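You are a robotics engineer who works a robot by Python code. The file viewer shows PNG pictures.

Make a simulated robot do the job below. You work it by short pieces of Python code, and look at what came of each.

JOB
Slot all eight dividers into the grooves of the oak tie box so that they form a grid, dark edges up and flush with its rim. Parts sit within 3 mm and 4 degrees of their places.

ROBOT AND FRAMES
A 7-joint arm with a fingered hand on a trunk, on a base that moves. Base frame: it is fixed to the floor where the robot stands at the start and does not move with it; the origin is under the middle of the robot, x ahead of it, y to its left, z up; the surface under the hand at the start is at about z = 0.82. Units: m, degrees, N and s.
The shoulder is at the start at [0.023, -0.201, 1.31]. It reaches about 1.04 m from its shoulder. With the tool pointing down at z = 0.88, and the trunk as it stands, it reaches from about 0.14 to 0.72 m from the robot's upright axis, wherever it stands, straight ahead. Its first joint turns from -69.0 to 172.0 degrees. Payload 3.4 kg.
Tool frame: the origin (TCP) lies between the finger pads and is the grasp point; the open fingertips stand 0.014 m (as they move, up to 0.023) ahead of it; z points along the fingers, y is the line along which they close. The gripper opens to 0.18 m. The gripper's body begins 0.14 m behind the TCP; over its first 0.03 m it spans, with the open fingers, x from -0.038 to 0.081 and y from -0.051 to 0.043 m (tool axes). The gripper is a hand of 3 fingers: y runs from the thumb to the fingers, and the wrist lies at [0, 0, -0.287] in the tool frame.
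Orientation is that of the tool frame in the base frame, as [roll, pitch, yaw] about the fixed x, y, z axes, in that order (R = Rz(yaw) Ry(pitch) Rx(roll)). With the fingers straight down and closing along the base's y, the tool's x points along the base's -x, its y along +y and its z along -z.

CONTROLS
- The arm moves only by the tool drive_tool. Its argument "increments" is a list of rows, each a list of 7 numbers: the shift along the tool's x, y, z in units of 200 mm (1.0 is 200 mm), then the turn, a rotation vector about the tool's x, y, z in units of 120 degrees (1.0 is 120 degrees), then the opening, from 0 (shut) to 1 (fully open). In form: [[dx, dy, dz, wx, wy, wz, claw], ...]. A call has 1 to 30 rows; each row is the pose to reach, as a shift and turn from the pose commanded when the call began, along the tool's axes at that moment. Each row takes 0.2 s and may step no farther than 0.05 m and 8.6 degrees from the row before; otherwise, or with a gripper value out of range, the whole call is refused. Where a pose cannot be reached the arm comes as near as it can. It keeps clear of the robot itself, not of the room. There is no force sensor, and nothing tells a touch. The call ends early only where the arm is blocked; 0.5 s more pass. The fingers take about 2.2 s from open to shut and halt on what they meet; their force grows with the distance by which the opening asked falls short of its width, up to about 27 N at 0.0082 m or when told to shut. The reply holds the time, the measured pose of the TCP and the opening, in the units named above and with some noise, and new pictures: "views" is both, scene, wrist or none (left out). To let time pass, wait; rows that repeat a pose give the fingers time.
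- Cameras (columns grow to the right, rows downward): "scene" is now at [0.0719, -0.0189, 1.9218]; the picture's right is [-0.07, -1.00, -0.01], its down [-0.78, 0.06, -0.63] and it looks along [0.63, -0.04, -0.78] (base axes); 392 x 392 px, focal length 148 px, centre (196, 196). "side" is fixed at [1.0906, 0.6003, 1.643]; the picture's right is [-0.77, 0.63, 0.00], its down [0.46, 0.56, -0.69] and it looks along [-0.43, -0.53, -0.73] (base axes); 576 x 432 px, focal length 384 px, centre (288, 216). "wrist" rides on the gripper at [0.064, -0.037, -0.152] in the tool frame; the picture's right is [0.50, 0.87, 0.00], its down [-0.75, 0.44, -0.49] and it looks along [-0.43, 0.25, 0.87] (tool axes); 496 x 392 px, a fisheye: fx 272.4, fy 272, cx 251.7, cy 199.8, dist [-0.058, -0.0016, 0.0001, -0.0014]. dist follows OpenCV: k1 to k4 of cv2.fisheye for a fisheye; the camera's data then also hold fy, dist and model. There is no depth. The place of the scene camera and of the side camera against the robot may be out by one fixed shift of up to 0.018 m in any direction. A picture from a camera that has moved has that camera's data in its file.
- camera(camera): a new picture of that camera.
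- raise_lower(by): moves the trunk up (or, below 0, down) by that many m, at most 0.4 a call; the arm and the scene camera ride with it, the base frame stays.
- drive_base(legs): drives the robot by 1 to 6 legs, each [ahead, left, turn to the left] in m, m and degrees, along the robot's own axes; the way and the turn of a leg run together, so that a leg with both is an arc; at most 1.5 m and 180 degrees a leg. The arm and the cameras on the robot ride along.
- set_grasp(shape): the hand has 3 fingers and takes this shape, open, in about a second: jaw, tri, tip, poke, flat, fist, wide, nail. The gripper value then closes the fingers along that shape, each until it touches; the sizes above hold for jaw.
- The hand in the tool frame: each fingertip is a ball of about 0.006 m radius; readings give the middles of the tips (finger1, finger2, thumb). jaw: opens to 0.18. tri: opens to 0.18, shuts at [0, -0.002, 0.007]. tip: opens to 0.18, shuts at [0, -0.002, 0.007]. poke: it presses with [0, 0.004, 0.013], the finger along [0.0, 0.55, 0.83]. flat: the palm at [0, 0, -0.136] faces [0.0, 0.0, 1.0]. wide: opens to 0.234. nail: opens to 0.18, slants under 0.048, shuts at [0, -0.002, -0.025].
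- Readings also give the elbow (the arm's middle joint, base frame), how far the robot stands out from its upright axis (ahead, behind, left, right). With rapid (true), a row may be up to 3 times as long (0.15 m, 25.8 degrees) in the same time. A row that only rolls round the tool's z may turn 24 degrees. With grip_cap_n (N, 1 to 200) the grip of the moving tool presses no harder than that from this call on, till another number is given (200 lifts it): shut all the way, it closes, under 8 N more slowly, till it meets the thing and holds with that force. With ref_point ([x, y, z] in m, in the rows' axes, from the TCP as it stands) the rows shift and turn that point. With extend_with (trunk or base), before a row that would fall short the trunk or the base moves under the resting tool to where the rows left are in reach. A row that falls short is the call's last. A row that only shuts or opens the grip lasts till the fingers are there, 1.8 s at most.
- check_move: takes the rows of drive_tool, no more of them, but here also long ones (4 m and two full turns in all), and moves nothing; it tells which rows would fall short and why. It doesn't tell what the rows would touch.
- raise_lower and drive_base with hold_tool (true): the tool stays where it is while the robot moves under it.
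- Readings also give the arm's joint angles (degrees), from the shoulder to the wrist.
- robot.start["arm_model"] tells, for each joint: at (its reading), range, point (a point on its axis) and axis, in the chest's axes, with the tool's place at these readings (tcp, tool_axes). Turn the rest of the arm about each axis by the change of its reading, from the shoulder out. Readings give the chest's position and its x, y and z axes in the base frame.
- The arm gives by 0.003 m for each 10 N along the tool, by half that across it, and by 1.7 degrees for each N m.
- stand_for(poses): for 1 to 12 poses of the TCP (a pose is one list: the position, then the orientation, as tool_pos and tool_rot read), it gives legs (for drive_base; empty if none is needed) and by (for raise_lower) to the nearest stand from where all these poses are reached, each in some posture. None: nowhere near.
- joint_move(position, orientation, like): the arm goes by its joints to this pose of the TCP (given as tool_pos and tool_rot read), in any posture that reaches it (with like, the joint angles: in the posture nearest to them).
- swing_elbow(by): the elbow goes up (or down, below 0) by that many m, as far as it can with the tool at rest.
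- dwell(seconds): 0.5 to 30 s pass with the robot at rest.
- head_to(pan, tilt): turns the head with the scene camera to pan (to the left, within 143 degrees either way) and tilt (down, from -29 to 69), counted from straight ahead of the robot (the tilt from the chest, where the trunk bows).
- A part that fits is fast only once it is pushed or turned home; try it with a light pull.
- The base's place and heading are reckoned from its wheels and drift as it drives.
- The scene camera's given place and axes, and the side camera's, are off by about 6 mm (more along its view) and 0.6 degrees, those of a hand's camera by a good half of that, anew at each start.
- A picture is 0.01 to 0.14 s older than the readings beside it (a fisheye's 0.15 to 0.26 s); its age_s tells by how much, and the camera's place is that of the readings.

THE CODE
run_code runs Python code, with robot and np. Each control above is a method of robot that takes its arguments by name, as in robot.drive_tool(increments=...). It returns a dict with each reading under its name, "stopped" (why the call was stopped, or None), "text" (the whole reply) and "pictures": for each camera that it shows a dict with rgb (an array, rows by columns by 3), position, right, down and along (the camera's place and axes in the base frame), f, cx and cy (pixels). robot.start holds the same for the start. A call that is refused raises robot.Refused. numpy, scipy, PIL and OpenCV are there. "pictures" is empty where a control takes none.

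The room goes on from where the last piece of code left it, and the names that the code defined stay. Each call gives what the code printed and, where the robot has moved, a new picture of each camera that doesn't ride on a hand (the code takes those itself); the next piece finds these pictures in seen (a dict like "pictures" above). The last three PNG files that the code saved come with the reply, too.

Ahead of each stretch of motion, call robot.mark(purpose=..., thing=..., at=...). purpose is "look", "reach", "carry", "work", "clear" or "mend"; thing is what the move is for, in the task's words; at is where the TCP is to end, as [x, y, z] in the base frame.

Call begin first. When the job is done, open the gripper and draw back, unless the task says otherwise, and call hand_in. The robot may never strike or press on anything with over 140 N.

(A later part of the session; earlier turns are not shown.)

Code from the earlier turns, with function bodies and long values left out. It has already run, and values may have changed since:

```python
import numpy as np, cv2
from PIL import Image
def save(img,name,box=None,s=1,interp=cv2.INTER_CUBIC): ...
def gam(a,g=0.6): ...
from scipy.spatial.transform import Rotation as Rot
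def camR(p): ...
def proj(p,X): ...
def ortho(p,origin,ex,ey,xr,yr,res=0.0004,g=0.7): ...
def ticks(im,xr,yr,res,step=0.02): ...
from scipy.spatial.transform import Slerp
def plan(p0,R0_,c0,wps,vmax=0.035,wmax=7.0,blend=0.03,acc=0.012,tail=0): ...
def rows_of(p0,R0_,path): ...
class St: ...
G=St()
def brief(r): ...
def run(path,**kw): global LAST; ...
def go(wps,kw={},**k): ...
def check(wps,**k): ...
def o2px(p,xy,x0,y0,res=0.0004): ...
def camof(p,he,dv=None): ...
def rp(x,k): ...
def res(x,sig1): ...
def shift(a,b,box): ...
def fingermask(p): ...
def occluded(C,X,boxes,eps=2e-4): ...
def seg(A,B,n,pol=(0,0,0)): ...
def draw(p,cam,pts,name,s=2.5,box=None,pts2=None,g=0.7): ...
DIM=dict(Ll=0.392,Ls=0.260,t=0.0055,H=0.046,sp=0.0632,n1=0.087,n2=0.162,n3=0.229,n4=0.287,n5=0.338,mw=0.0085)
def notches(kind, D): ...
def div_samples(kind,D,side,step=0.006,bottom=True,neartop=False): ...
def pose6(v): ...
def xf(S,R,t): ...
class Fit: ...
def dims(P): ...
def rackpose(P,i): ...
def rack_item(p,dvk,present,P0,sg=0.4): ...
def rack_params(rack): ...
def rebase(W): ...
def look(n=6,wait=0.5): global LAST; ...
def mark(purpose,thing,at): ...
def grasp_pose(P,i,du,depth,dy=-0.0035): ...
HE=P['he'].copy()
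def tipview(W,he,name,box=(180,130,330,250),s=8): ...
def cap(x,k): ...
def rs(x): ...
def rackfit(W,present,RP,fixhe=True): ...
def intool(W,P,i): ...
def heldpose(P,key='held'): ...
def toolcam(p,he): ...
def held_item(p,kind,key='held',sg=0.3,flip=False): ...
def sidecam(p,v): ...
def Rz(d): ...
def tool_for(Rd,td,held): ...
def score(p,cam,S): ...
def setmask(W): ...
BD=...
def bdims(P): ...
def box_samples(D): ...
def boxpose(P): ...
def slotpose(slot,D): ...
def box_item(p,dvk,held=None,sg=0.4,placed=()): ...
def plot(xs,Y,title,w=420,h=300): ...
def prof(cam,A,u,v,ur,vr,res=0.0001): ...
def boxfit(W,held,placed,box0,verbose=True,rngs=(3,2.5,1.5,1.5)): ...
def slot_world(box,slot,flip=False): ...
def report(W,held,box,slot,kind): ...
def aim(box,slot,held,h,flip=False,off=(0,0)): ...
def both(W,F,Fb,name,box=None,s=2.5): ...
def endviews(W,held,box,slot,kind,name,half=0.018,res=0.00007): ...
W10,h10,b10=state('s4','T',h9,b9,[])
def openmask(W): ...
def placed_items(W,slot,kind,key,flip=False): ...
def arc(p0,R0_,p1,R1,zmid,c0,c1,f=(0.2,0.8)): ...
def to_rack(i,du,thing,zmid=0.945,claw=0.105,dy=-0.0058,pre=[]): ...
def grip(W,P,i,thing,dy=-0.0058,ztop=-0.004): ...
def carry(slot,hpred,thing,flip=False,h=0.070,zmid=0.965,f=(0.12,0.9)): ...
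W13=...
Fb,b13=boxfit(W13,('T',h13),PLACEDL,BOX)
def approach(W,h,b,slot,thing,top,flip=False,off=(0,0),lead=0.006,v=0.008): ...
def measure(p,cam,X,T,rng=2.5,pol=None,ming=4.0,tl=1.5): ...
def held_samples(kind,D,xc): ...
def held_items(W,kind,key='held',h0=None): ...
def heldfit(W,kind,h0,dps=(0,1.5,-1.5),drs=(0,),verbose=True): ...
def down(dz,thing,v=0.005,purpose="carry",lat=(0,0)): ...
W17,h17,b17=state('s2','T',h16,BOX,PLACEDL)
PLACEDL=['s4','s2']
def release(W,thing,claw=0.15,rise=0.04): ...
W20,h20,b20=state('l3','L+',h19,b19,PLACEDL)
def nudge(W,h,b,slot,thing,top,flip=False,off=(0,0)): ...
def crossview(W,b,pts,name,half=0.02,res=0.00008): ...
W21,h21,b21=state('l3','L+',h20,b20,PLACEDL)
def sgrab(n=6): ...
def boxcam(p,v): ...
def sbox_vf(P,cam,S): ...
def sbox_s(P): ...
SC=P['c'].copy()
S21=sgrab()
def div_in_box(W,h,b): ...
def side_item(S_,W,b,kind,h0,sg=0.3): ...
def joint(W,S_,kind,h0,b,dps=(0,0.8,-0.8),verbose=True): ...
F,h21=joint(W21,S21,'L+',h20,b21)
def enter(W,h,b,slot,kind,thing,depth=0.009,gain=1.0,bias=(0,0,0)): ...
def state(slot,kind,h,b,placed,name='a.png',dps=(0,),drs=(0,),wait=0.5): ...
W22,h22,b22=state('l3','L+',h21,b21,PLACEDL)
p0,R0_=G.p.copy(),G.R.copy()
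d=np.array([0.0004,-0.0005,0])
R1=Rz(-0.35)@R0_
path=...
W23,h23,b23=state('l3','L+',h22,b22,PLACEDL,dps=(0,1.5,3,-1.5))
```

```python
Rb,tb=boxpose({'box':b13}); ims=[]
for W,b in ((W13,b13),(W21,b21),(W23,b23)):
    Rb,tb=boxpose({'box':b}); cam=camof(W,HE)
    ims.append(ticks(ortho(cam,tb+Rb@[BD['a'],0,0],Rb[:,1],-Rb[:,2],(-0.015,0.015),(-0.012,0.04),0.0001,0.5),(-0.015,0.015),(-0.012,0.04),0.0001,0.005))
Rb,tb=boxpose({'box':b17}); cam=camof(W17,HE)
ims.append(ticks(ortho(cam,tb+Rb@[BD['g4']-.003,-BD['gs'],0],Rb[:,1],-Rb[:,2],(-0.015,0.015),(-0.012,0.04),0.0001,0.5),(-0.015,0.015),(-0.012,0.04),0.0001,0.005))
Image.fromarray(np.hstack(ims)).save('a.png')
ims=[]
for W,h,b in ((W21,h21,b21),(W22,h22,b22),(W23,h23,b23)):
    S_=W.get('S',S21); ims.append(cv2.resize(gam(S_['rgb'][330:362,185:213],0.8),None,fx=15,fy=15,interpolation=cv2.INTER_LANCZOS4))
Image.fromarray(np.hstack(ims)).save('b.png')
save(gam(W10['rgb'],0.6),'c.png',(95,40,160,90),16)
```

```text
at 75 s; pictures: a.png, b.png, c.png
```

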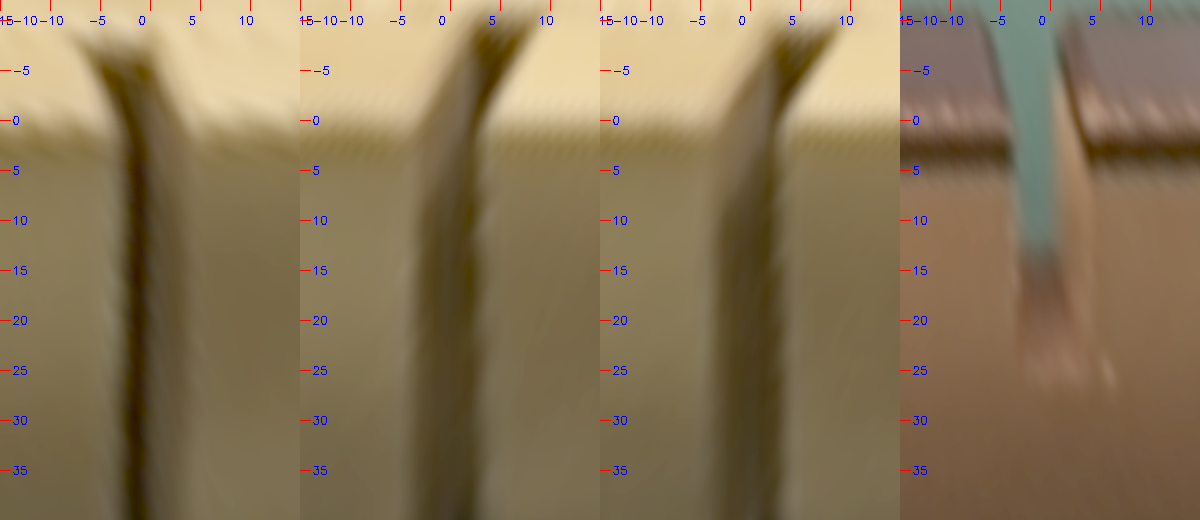

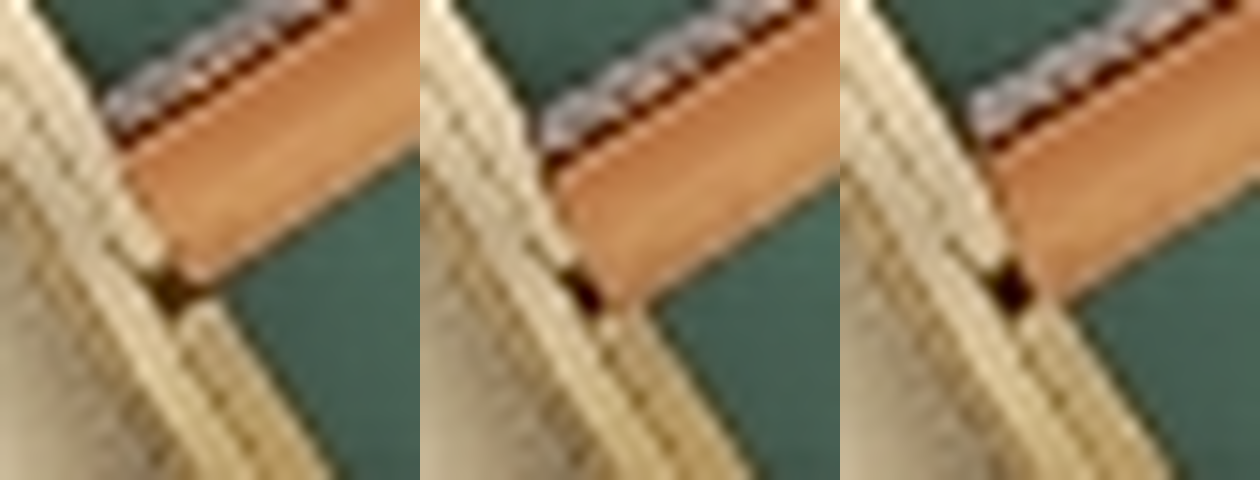

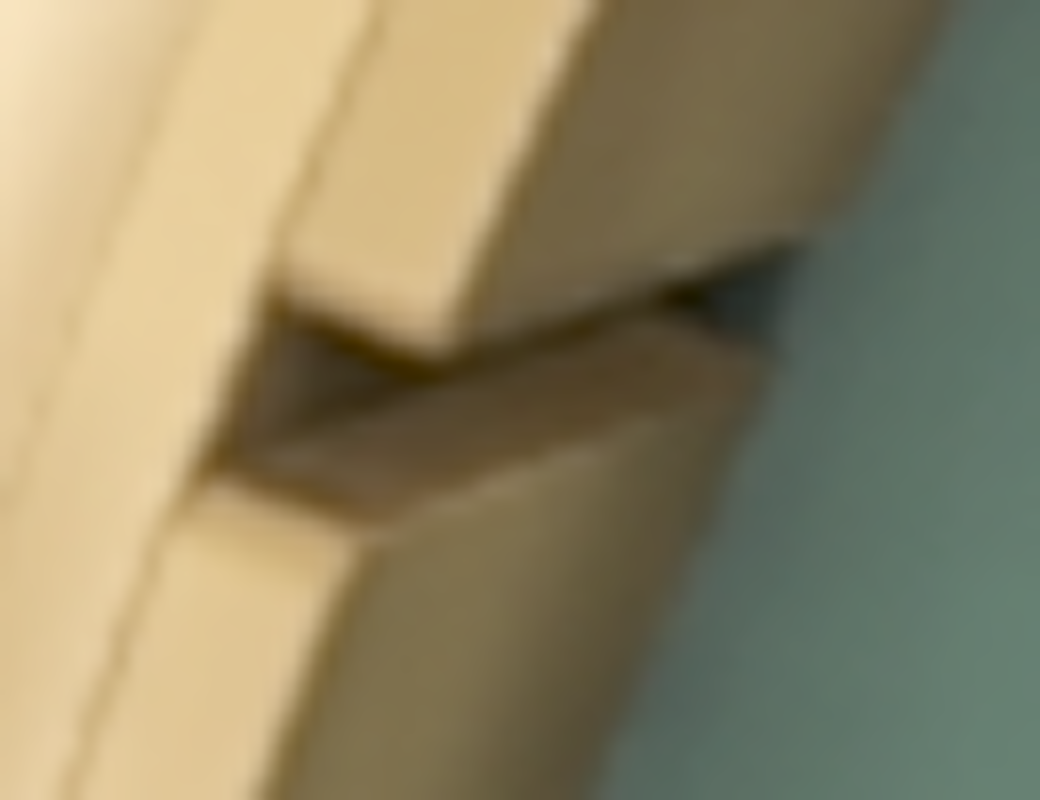

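```python
def about(p,R,c,rv,d=(0,0,0)):
    Q=Rot.from_rotvec(rv,degrees=True).as_matrix(); return c+Q@(p-c)+np.array(d),Q@R
Rb,tb=boxpose({'box':b23}); bx,by=Rb[:,0],Rb[:,1]; bz=np.array([0,0,1.])
p0,R0_=G.p.copy(),G.R.copy()
p1,R1=about(p0,R0_,p0,-1.0*bx-0.3*bz,-0.0014*by)
p2,R2=about(p1,R1,p1-0.028*bz,2.5*by)
mark("mend","far end of the first long divider",p2)
sl=Slerp([0,1],Rot.from_matrix([R0_,R1])); path=[(p0+(p1-p0)*f,sl(f).as_matrix(),0.0) for f in (.33,.67,1)]
path+=[about(p1,R1,p1-0.028*bz,2.5*f*by)+(0.0,) for f in (.15,.4,.7,1)]
run(path)
W24,h24,b24=state('l3','L+',h23,b23,PLACEDL,dps=(0,1.5,3,-1.5))
save(gam(W24['S']['rgb'][330:362,185:213],0.8),'b.png',None,15,cv2.INTER_LANCZOS4)
```

```text
t 77.0 pos [0.8198, 0.2349, 0.9032] rot [175.5, 3.9, -2.2] gap 0.0075 stopped None 
  q [69.0, 29.6, -71.1, 73.6, -110.5, 97.9, -42.4] tips [[0.0027, 0.0037, 0.0062], [-0.0041, 0.0042, 0.0061], [-0.0004, -0.0081, 0.0043]] trunk [-0.416, 0.127]
tool err [-3.1  2.3  2.9] [-0.07  0.18  0.32]
held [-13.31  -0.85  -8.64] [5.64 9.63 0.38] score 102 n [42, 3, 4, 37, 35] mad [0.06, 0.08] ends [0.1 0.1 0.2] notch [ 0.1 -0.  -0.1 -0.4]
box [810.5184 173.3475 876.6778] [-0.278  -0.1722 -2.353 ] sd [0.11 0.12 0.1 ] n 160 mad 0.16
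joint [-10.89   0.06  -5.6 ] [6.07 8.48 0.63] score 171 n [42, 3, 2, 37, 33, 63] mad [0.12, 0.01, 0.17] ends [-0.1 -0.1 -0. ] notch [-0.  -0.1]
  top    along -3.6 | across -0.9 -0.2 | height 17.3 47.5
  bottom along 0.2 | across 0.5 1.3 | height -32.3 -2.0
at 77 s; pictures: scene, side, a.png, s.png, b.png
```

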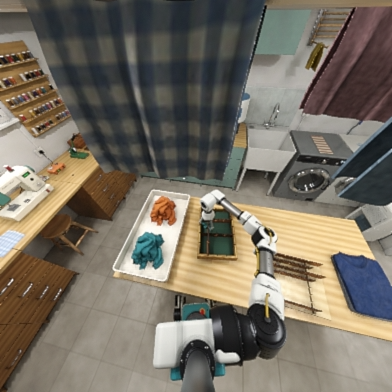

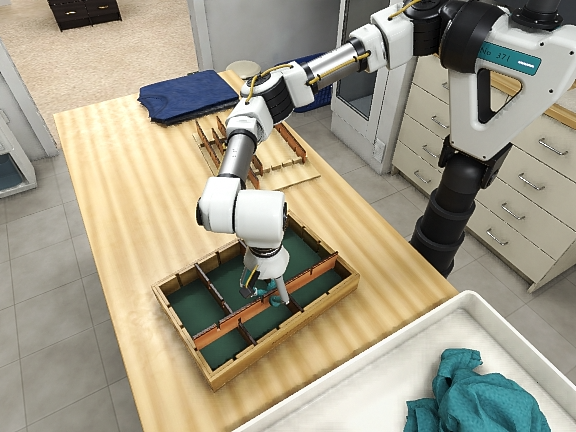

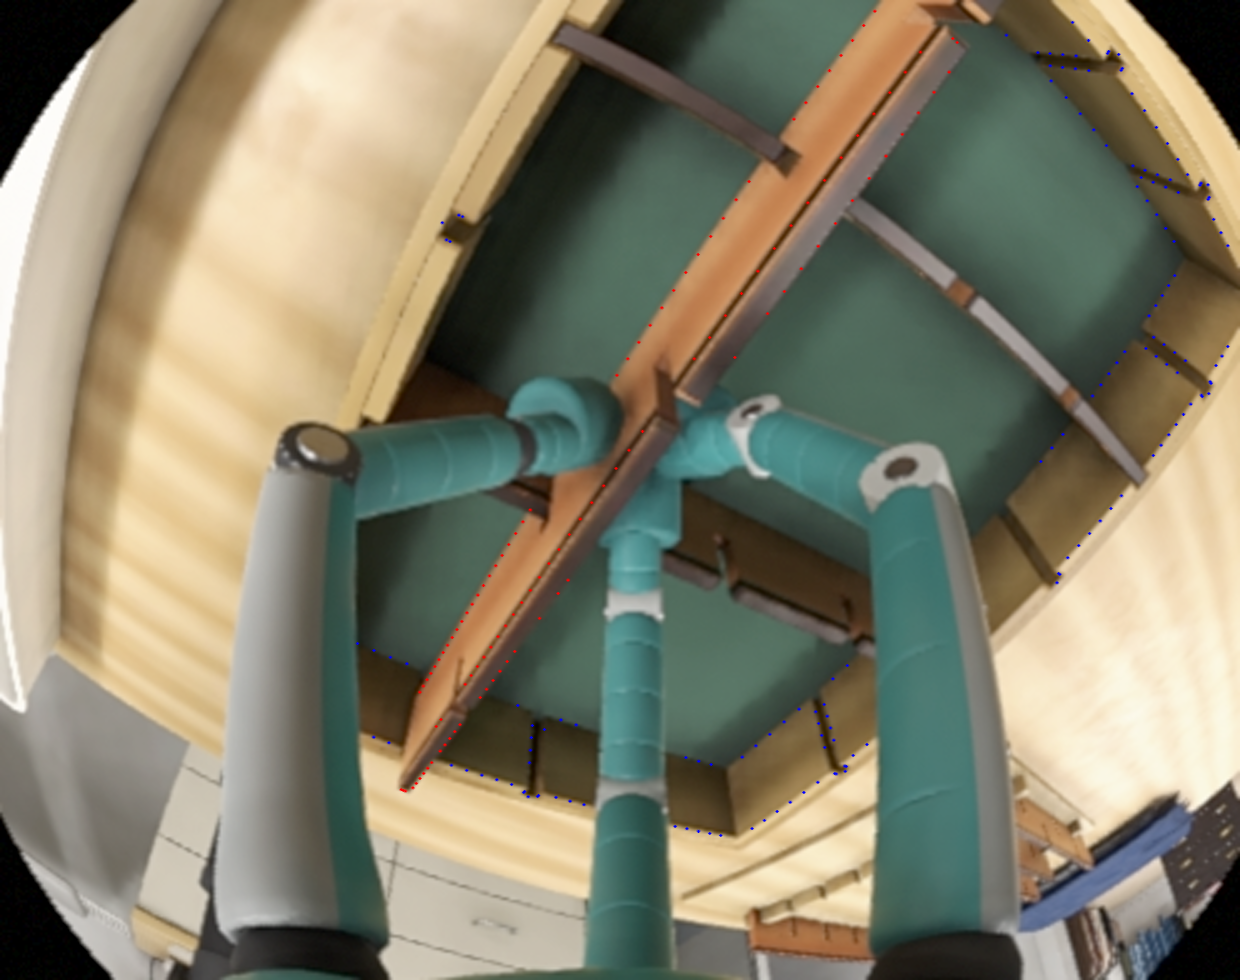

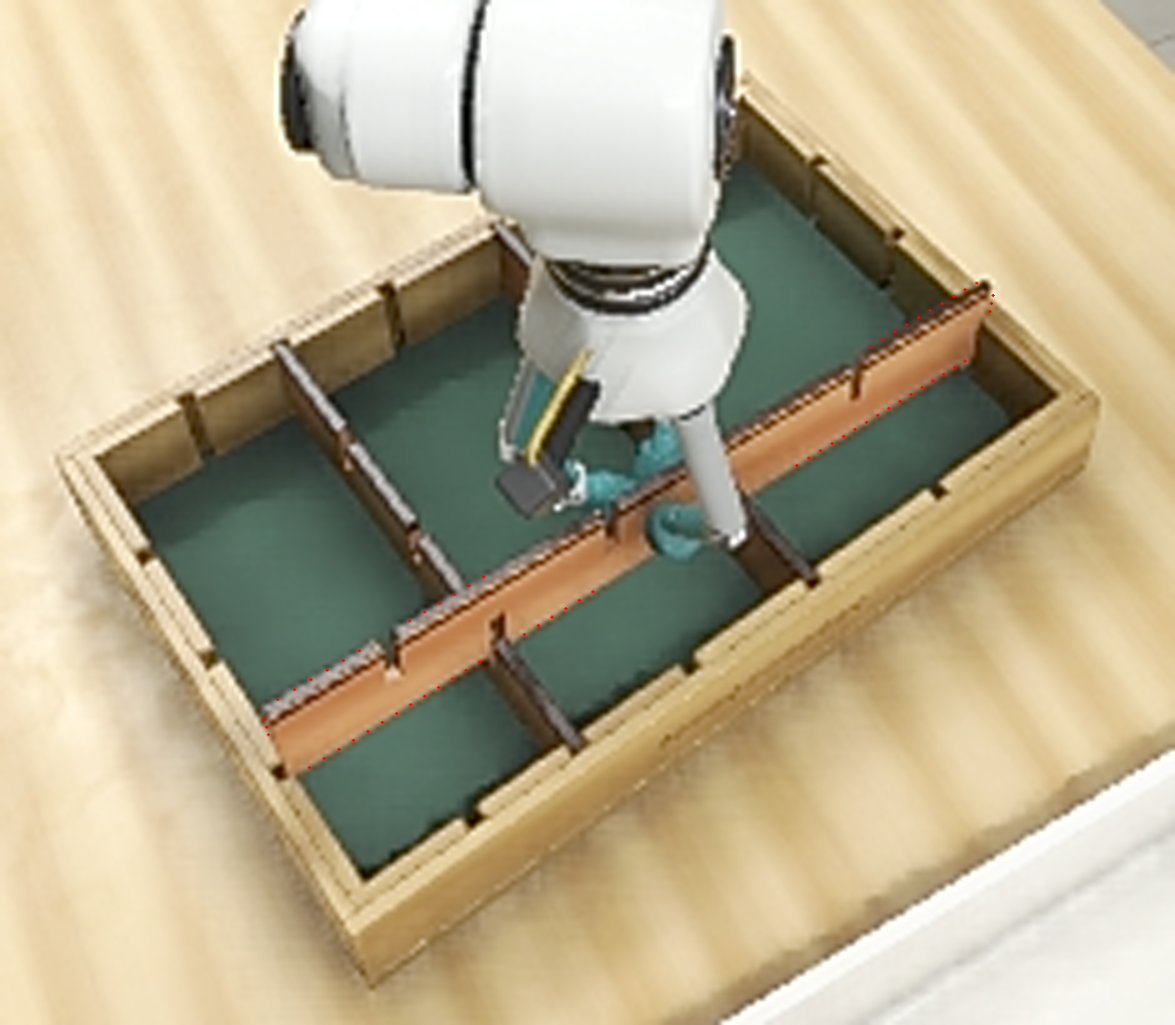

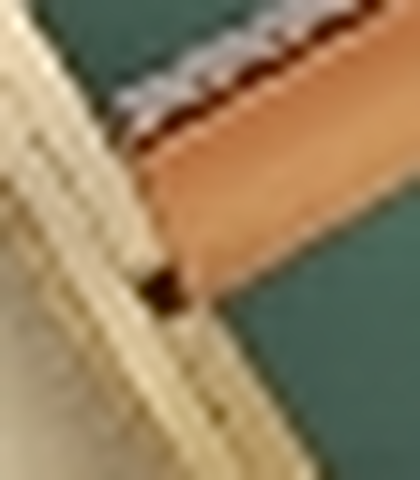

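```python
Rb,tb=boxpose({'box':b24}); bx,by=Rb[:,0],Rb[:,1]
cfar=tb+Rb@[0.193,BD['gs'],0]
p0,R0_=G.p.copy(),G.R.copy(); unload=np.array([-0.0018,0.001,0.002])
def st(f):
    p,R=about(p0+unload*min(1,2*f),R0_,cfar,3.6*f*by,0.0015*f*bz); return about(p,R,p-0.04*bz,1.0*f*bx)+(0.0,)
path=[st(f) for f in (.08,.22,.42,.62,.8,.93,1)]
mark("mend","first long divider, wedged",path[-1][0]); run(path)
def recal_side(S_,placed):
    global SC
    def vf(P,cam,S):
        ok=sbox_vf(P,cam,S)&(S[:,9]==10)|sbox_vf(P,cam,S)&(S[:,9]==11)
        return ok
    def camf(P):
        v=P['m']; Q=Rz(np.degrees(v[2])); c=boxcam(S_,SC); q=dict(c); q['position']=Q@SC[:3]+[v[0],v[1],0]
        q['right'],q['down'],q['along']=(Q@camR(c).T).T; return q
    F=Fit({'m':(np.zeros(3),[.003,.003,.01])},[(S_,camf,sbox_s,vf,0.15)]); P=F.solve(rngs=(1.5,1.0),verbose=False,ming=10)
    c=camf(P); SC=np.r_[c['position'],Rot.from_matrix(camR(c).T).as_rotvec()]; print('side: box moved',(-P['m'][:2]*1000).round(2),round(-np.degrees(P['m'][2]),2),'n',F.M[0][2].sum())
_sgrab=sgrab
def sgrab(n=6):
    S_=_sgrab(n); recal_side(S_,PLACEDL); return S_
W25,h25,b25=state('l3','L+',h24,b24,PLACEDL,dps=(0,1.5,-1.5))
save(gam(W25['S']['rgb'][330:362,185:213],0.8),'b.png',None,15,cv2.INTER_LANCZOS4)
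```

```text
t 79.3 pos [0.8235, 0.234, 0.9153] rot [176.1, 7.3, -2.4] gap 0.0077 stopped None 
  q [70.1, 28.5, -70.4, 70.0, -108.0, 100.3, -44.8] tips [[0.0027, 0.0037, 0.0062], [-0.0038, 0.0039, 0.0063], [-0.0004, -0.0081, 0.0043]] trunk [-0.416, 0.127]
side: box moved [ 0.99 -0.34] -0.08 n 151
tool err [ 1.8  1.1 -0.3] [-0.33 -0.13  0.01]
held [-7.92  0.92 -1.13] [5.48 5.25 0.19] score 91 n [43, 2, 3, 35, 33] mad [0.18, 0.19] ends [0.  0.1] notch [ 0. -0.  0.]
box [811.7668 173.7895 876.0072] [-0.3281 -0.1543 -2.4649] sd [0.11 0.12 0.11] n 156 mad 0.16
joint [-7.87  0.25 -3.98] [5.18 3.7  0.49] score 177 n [43, 2, 3, 35, 34, 66] mad [0.08, 0.02, 0.13] ends [-0.2  0.2] notch [0.1 0.1 0.7]
  top    along 3.2 | across -1.3 -3.1 | height 56.0 31.2
  bottom along 0.1 | across 0.1 -1.7 | height 6.3 -18.4
at 80 s; pictures: scene, side, a.png, s.png, b.png
```

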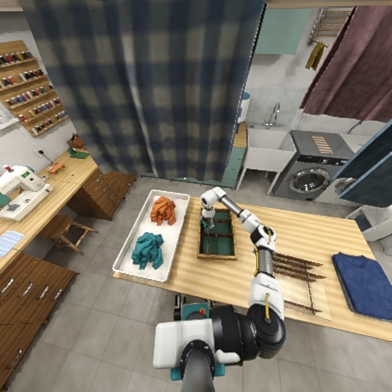

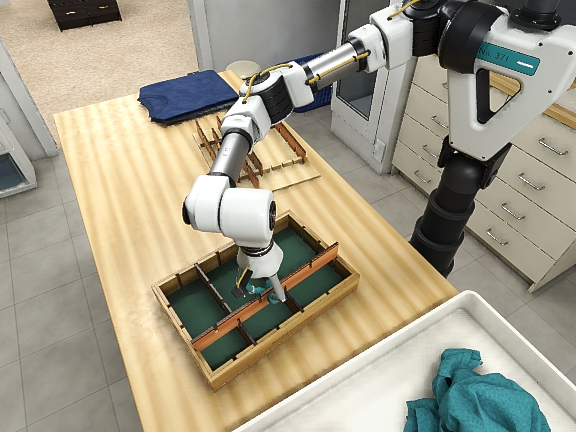

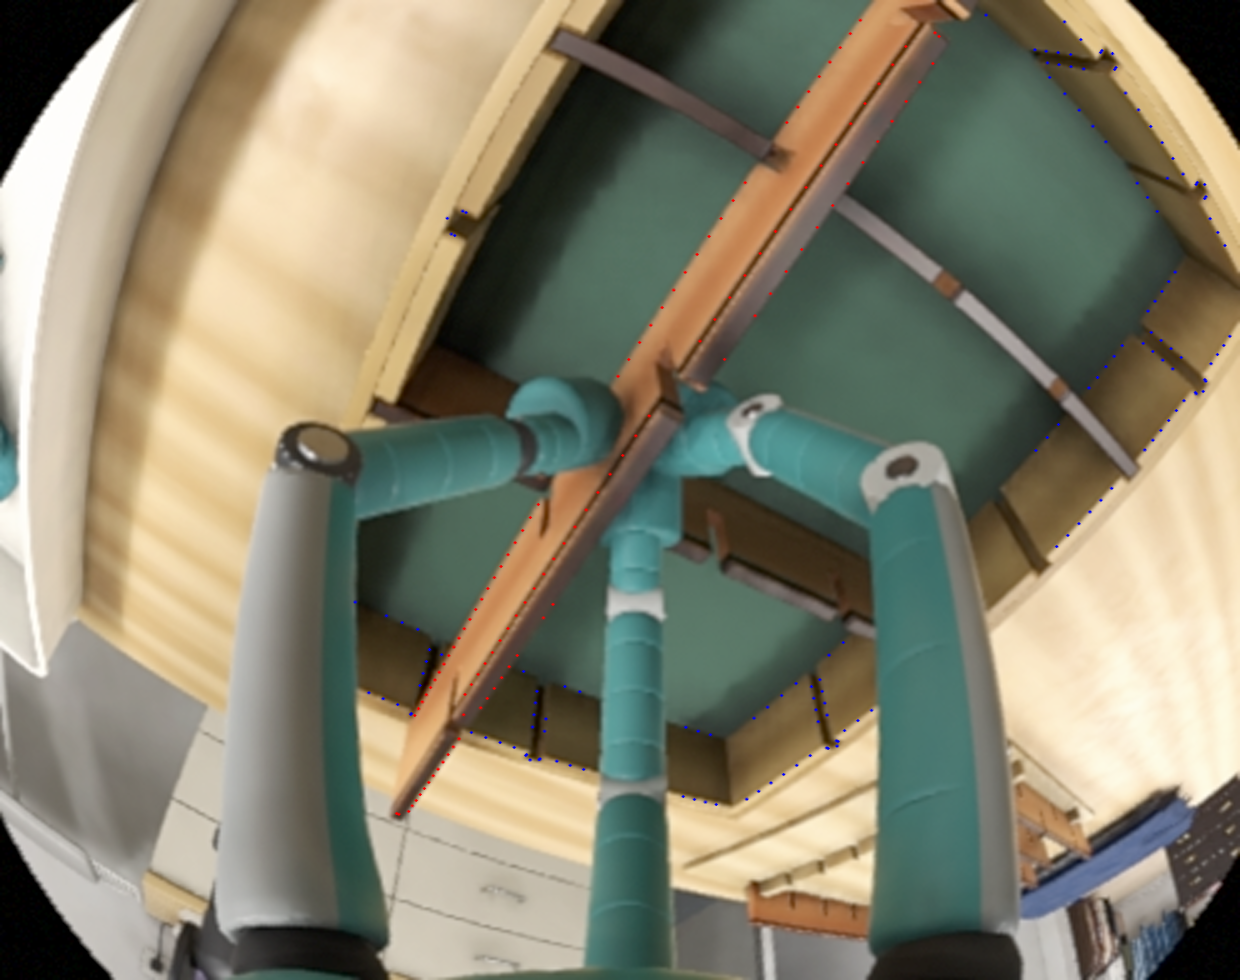

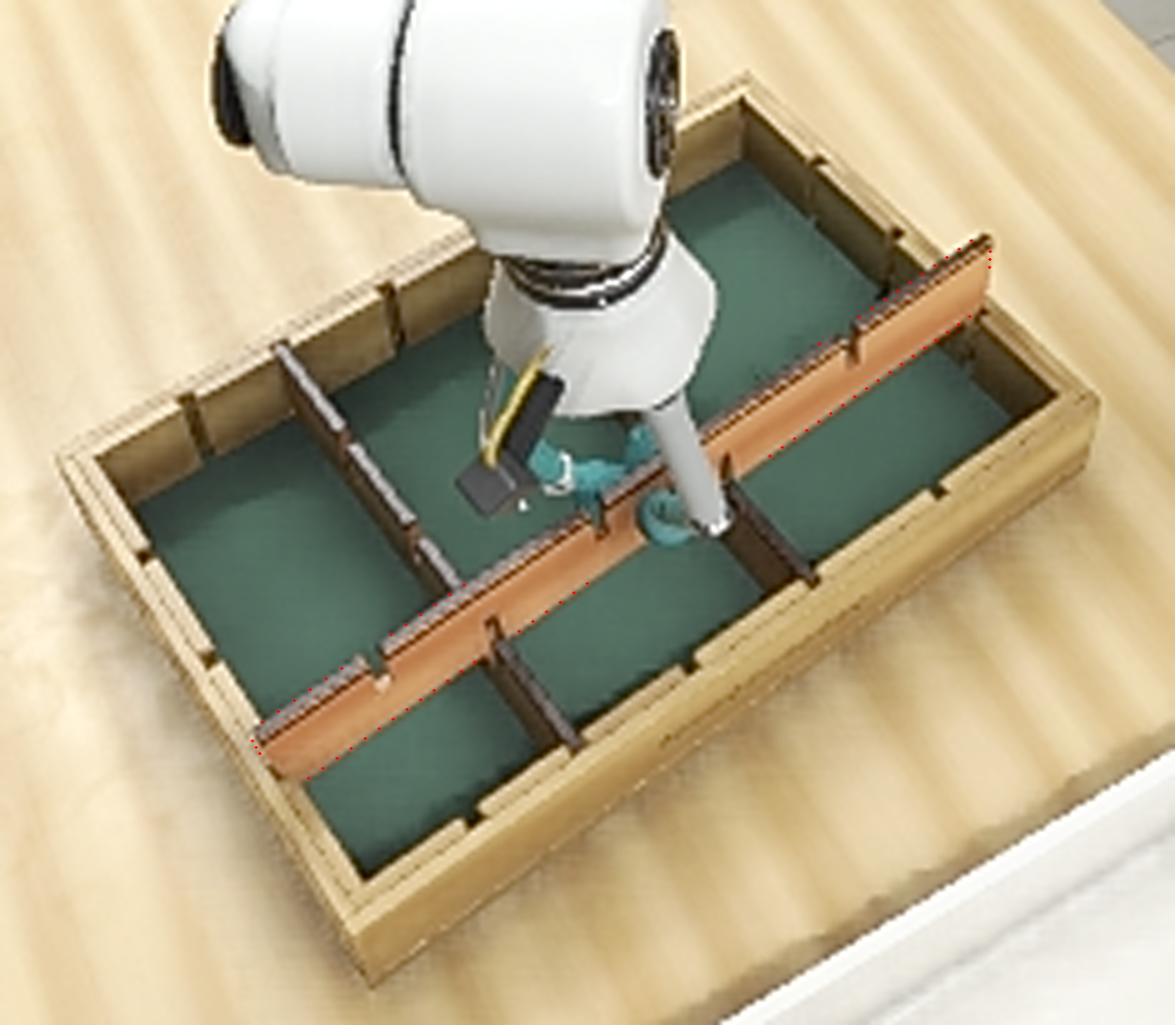

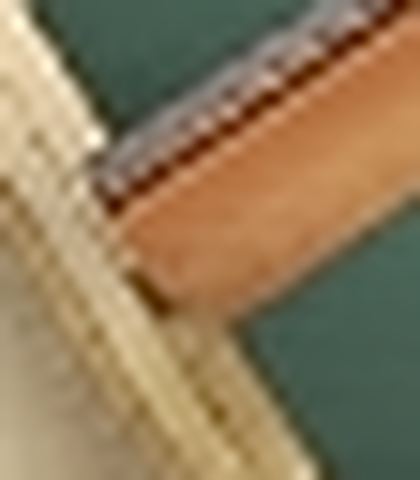

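```python
endviews(W25,h25,b25,'l3','L+','a.png')
save(gam(W25['S']['rgb'][235:270,322:352],0.8),'b.png',None,18,cv2.INTER_LANCZOS4)
crossview(W25,b25,[(BD['g2'],BD['gs']),(BD['g4'],BD['gs']),(BD['g4'],0)],'c.png',half=0.016)
```

```text
at 80 s; pictures: a.png, b.png, c.png
```

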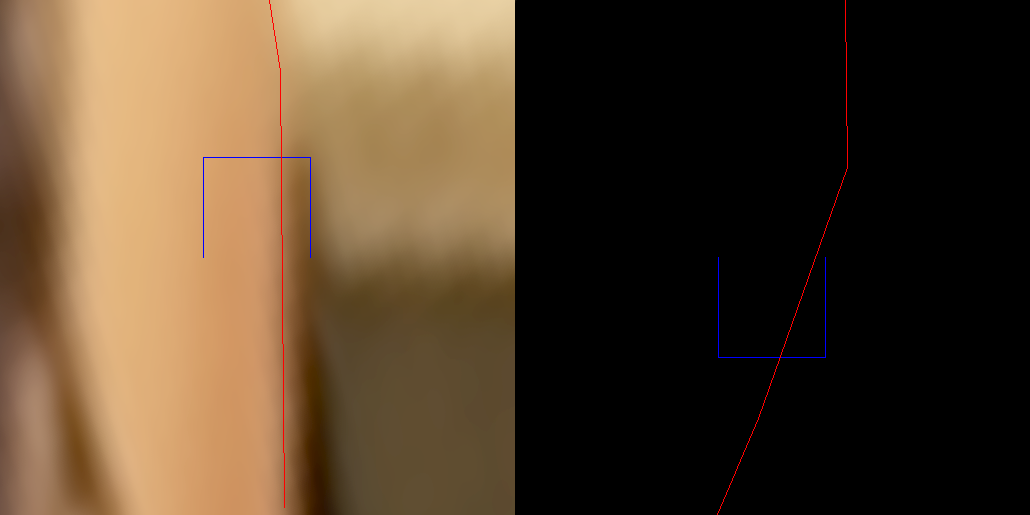

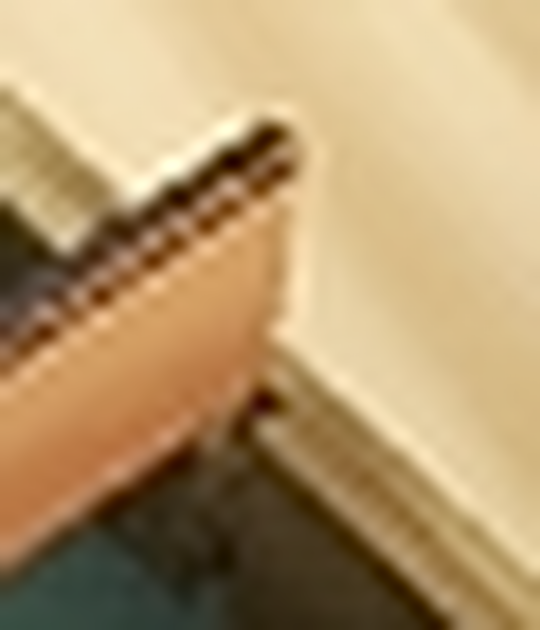

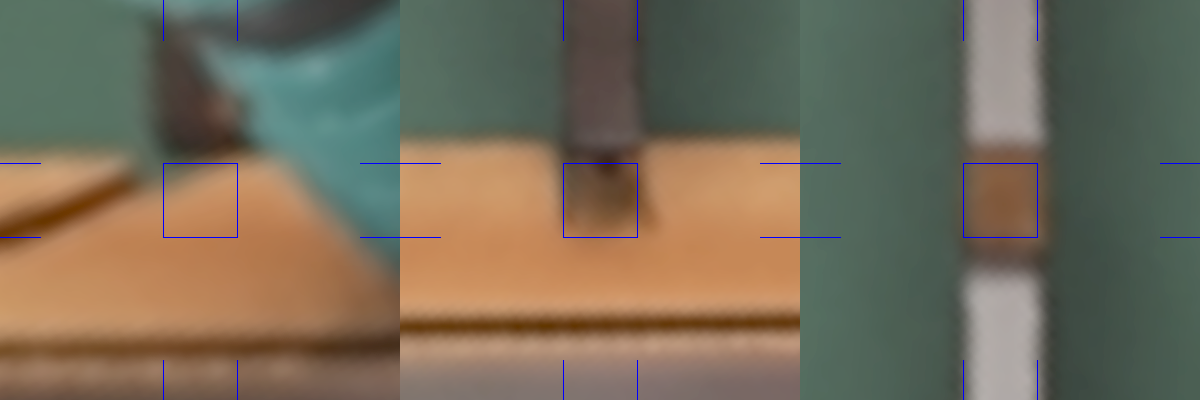

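```python
Rb,tb=boxpose({'box':b25}); bx,by=Rb[:,0],Rb[:,1]
p0,R0_=G.p.copy(),G.R.copy(); cf=G.p+Rb@[0.186,0,-0.045]
path=[about(p0,R0_,cf,-2.6*f*by,[-0.0003*f,0,0])+(0.0,) for f in (.06,.16,.28,.42,.58,.76,.92,1)]
mark("mend","near end of the first long divider",path[-1][0]); run(path)
W26,h26,b26=state('l3','L+',h25,b25,PLACEDL,dps=(0,1.5,-1.5,-3))
```

```text
t 81.9 pos [0.8202, 0.2331, 0.9074] rot [176.3, 4.9, -2.3] gap 0.0077 stopped None 
  q [69.2, 29.9, -70.6, 73.5, -109.3, 98.4, -42.9] tips [[0.0027, 0.0037, 0.0062], [-0.0038, 0.0039, 0.0063], [-0.0004, -0.0081, 0.0043]] trunk [-0.416, 0.127]
side: box moved [0.01 0.  ] -0.0 n 150
tool err [-1.4  0.3  0. ] [-0.06  0.2   0.18]
held [-8.74 -0.42 -6.52] [4.65 3.36 0.4 ] score 105 n [43, 3, 4, 35, 36] mad [0.07, 0.0] ends [ 0. -0.  0.] notch [ 0.1 -0.1  0.  -0.1]
box [810.3771 172.6955 876.1754] [-0.3287 -0.1205 -2.3146] sd [0.09 0.1  0.1 ] n 166 mad 0.16
joint [-8.75 -0.35 -6.09] [4.7  3.25 0.43] score 181 n [43, 3, 5, 35, 36, 65] mad [0.09, 0.17, 0.19] ends [-0. -0. -0.] notch [ 0.5  0.4 -0.1 -0.1 -0.3]
  top    along -1.5 | across -0.6 -1.9 | height 43.2 31.1
  bottom along -3.1 | across 0.6 -0.7 | height -6.5 -18.6
at 82 s; pictures: scene, side, a.png, s.png
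```

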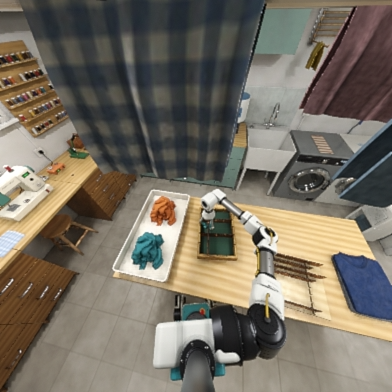

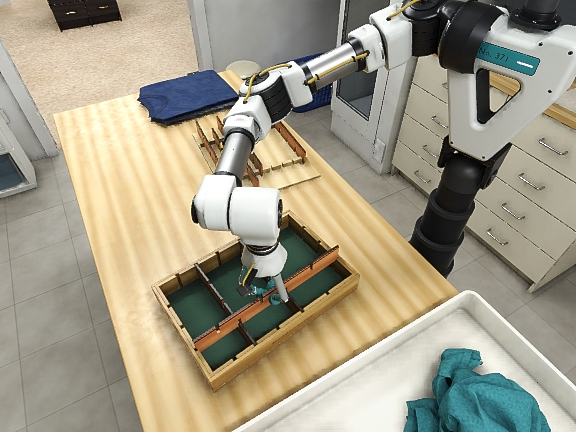

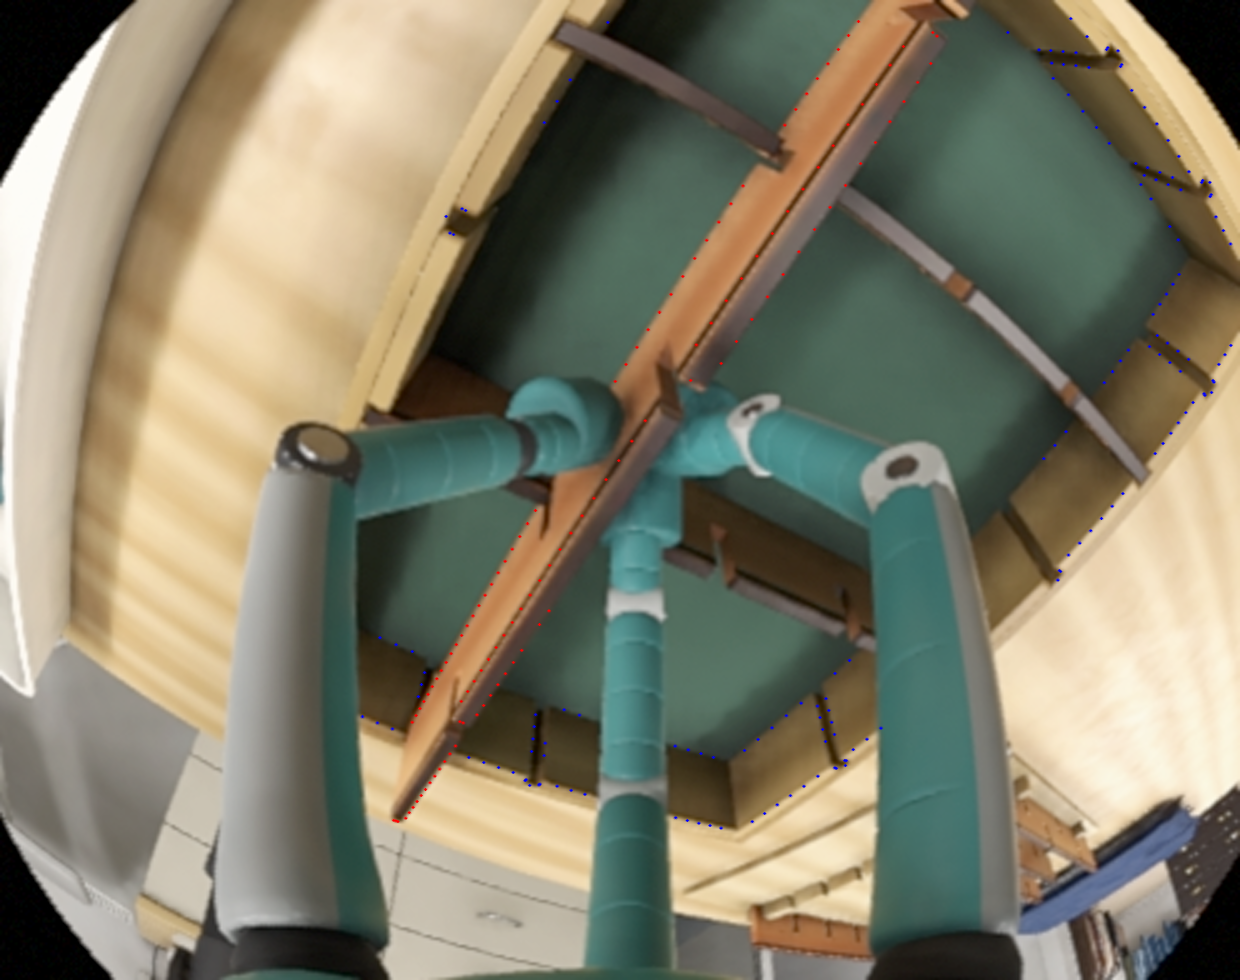

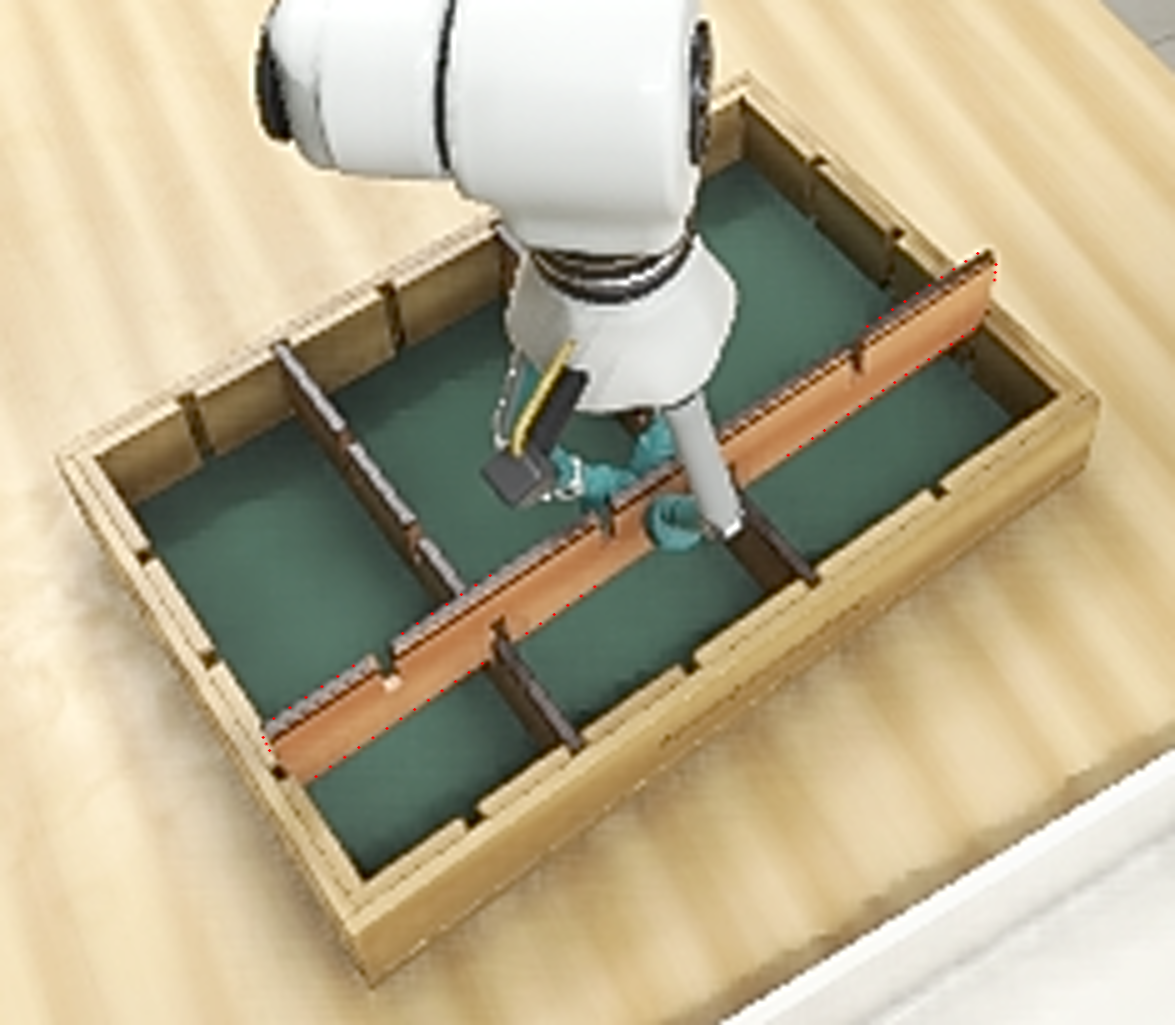

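```python
def align(W,h,b,slot,thing,top,flip,n=6,purpose="carry",off=(0,0),gain=1.0):
    """move the commanded pose by the measured difference between the held divider and its upright pose"""
    gp,gR=aim(b,slot,h,top,flip,off); dR=Rot.from_matrix(gR@W['tR'].T).as_rotvec()*gain; d=(gp-W['tp'])
    print('delta',(d*1000).round(1),np.degrees(dR).round(2))
    fs=0.5-0.5*np.cos(np.pi*np.arange(1,n+1)/n)
    path=[(G.p+d*f,Rot.from_rotvec(dR*f).as_matrix()@G.R,0.0) for f in fs]; mark(purpose,thing,path[-1][0]); return run(path)
align(W26,h26,b26,'l3',"first long divider into the left long grooves",0.032,True)
W27,h27,b27=state('l3','L+',h26,b26,PLACEDL,dps=(0,1.5,-1.5))
crossview(W27,b27,[(BD['g2'],BD['gs']),(BD['g4'],BD['gs'])],'c.png',half=0.016)
```

```text
delta [ 1.8  1.  -4.9] [-1.46 -1.72  0.21]
t 83.9 pos [0.8209, 0.2343, 0.9019] rot [174.8, 3.0, -2.4] gap 0.0077 stopped None 
  q [69.2, 29.5, -71.5, 74.4, -111.1, 97.9, -41.5] tips [[0.0027, 0.0037, 0.0062], [-0.0038, 0.0039, 0.0063], [-0.0004, -0.0081, 0.0043]] trunk [-0.416, 0.127]
side: box moved [ 0. -0.] 0.0 n 147
tool err [-1.3  0.6  0. ] [-0.1   0.13  0.01]
held [-8.46 -0.45 -6.43] [4.11 3.11 0.41] score 107 n [44, 3, 5, 35, 38] mad [0.08, 0.01] ends [-0.   0.1  0.2] notch [ 0.1 -0.1  0.1 -0.1 -0.3]
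box [810.5593 173.0192 876.1944] [-0.3178 -0.2079 -2.2741] sd [0.09 0.11 0.11] n 162 mad 0.16
joint [-10.2   -0.07  -4.54] [4.24 2.9  0.46] score 174 n [43, 3, 3, 35, 36, 64] mad [0.08, 0.0, 0.12] ends [-0.1 -0.   0. ] notch [ 0.1 -0.1 -0.3]
  top    along -1.5 | across 0.5 -1.3 | height 31.7 29.3
  bottom along -1.8 | across 0.1 -1.8 | height -18.0 -20.4
at 84 s; pictures: scene, side, a.png, s.png, c.png
```

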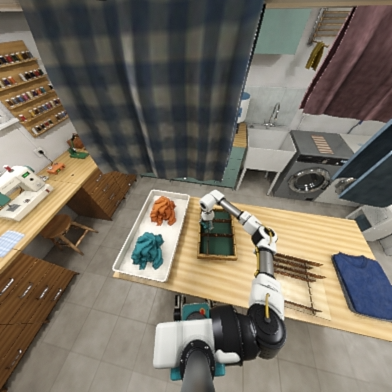

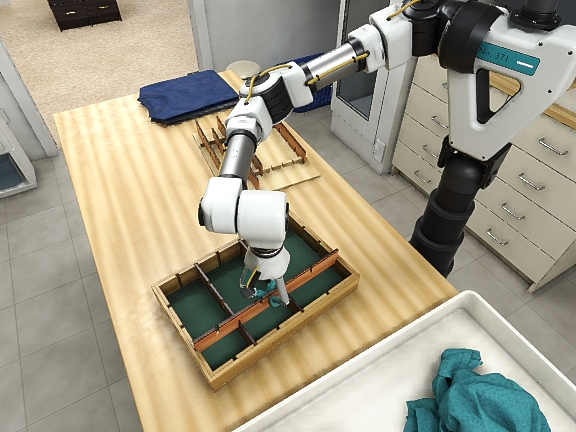

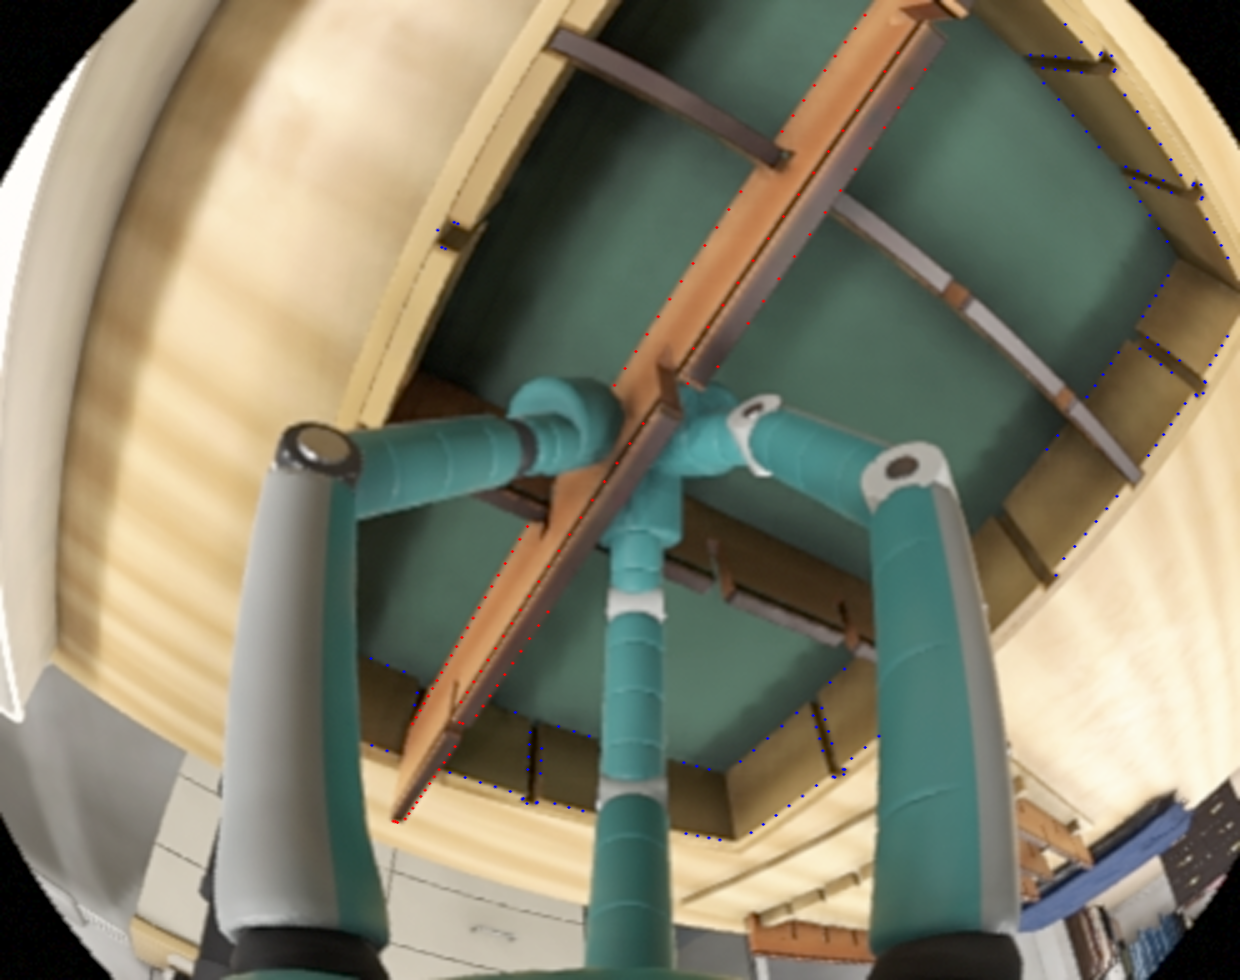

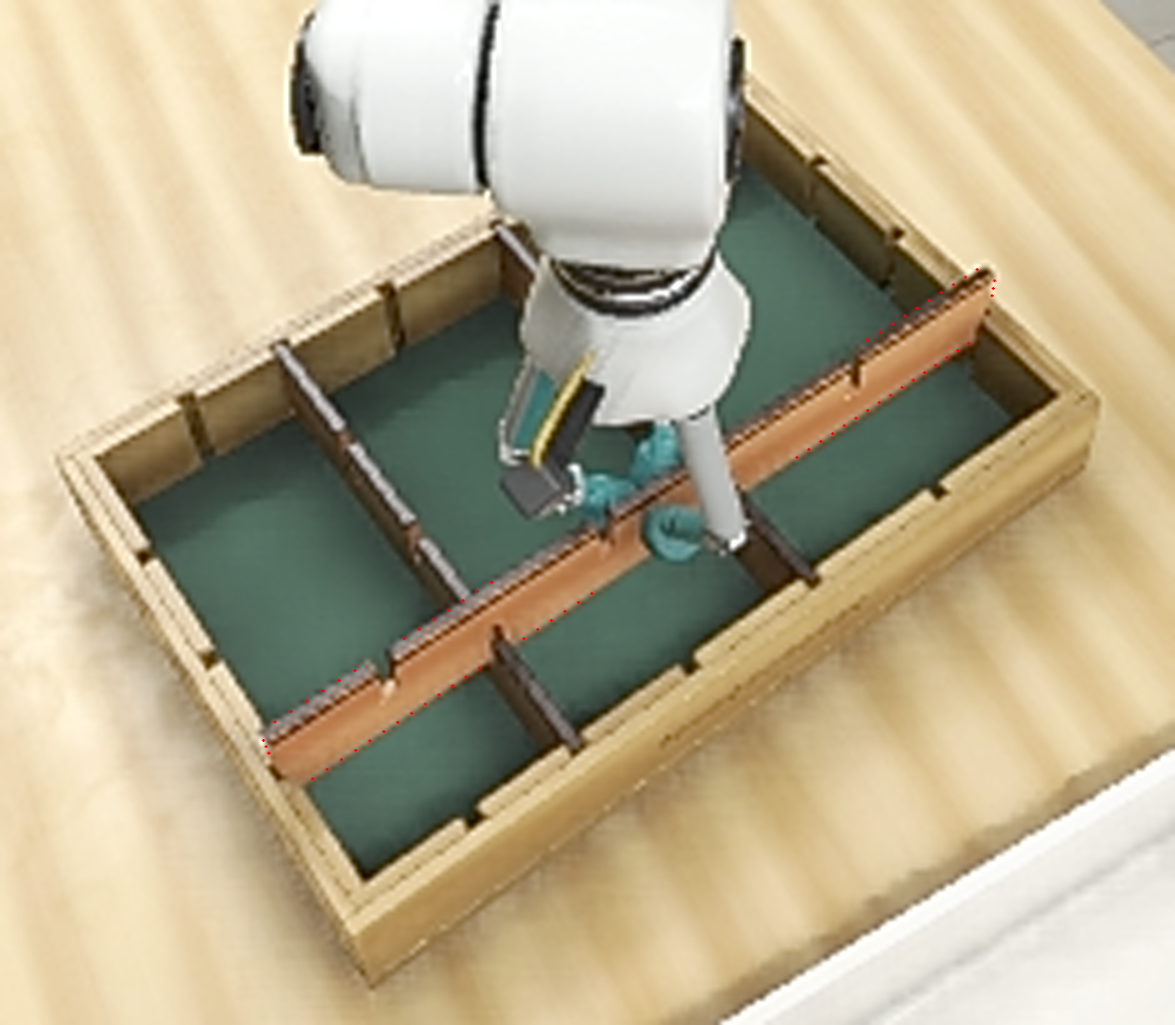

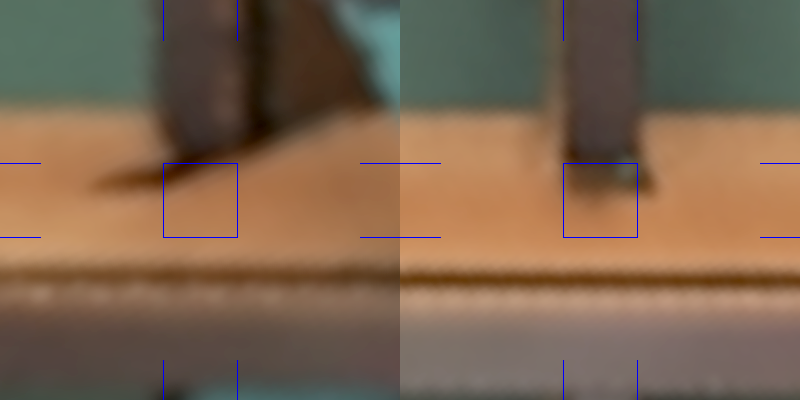

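```python
down(0.012,"first long divider into the left long grooves",v=0.003,lat=(0.0004,0.0003))
W28,h28,b28=state('l3','L+',h27,b27,PLACEDL,dps=(0,1.5,-1.5))
```

```text
t 86.0 pos [0.8221, 0.2345, 0.8892] rot [175.0, 3.3, -2.3] gap 0.0076 stopped None 
  q [68.5, 29.4, -71.9, 73.7, -111.6, 96.7, -42.0] tips [[0.0027, 0.0037, 0.0062], [-0.0038, 0.0039, 0.0063], [-0.0004, -0.0081, 0.0043]] trunk [-0.416, 0.127]
side: box moved [ 0.01 -0.01] 0.0 n 145
tool err [-0.4 -0.6  0.3] [-0.    0.2   0.05]
held [-9.29 -0.39 -7.3 ] [4.91 2.97 0.45] score 105 n [42, 3, 4, 35, 37] mad [0.09, 0.02] ends [ 0.1  0.  -0. ] notch [ 0.1 -0.1 -0.  -0. ]
box [810.9686 172.8863 876.2832] [-0.28   -0.1449 -2.304 ] sd [0.09 0.13 0.1 ] n 155 mad 0.18
joint [-8.65 -0.21 -6.42] [5.   2.61 0.53] score 166 n [43, 3, 4, 35, 37, 61] mad [0.12, 0.01, 0.15] ends [ 0.1  0.  -0. ] notch [ 0.3  0.1 -0.7 -0.7]
  top    along 0.9 | across 0.2 -1.8 | height 22.7 18.2
  bottom along 0.4 | across 0.5 -1.5 | height -27.0 -31.5
at 86 s; pictures: scene, side, a.png, s.png
```

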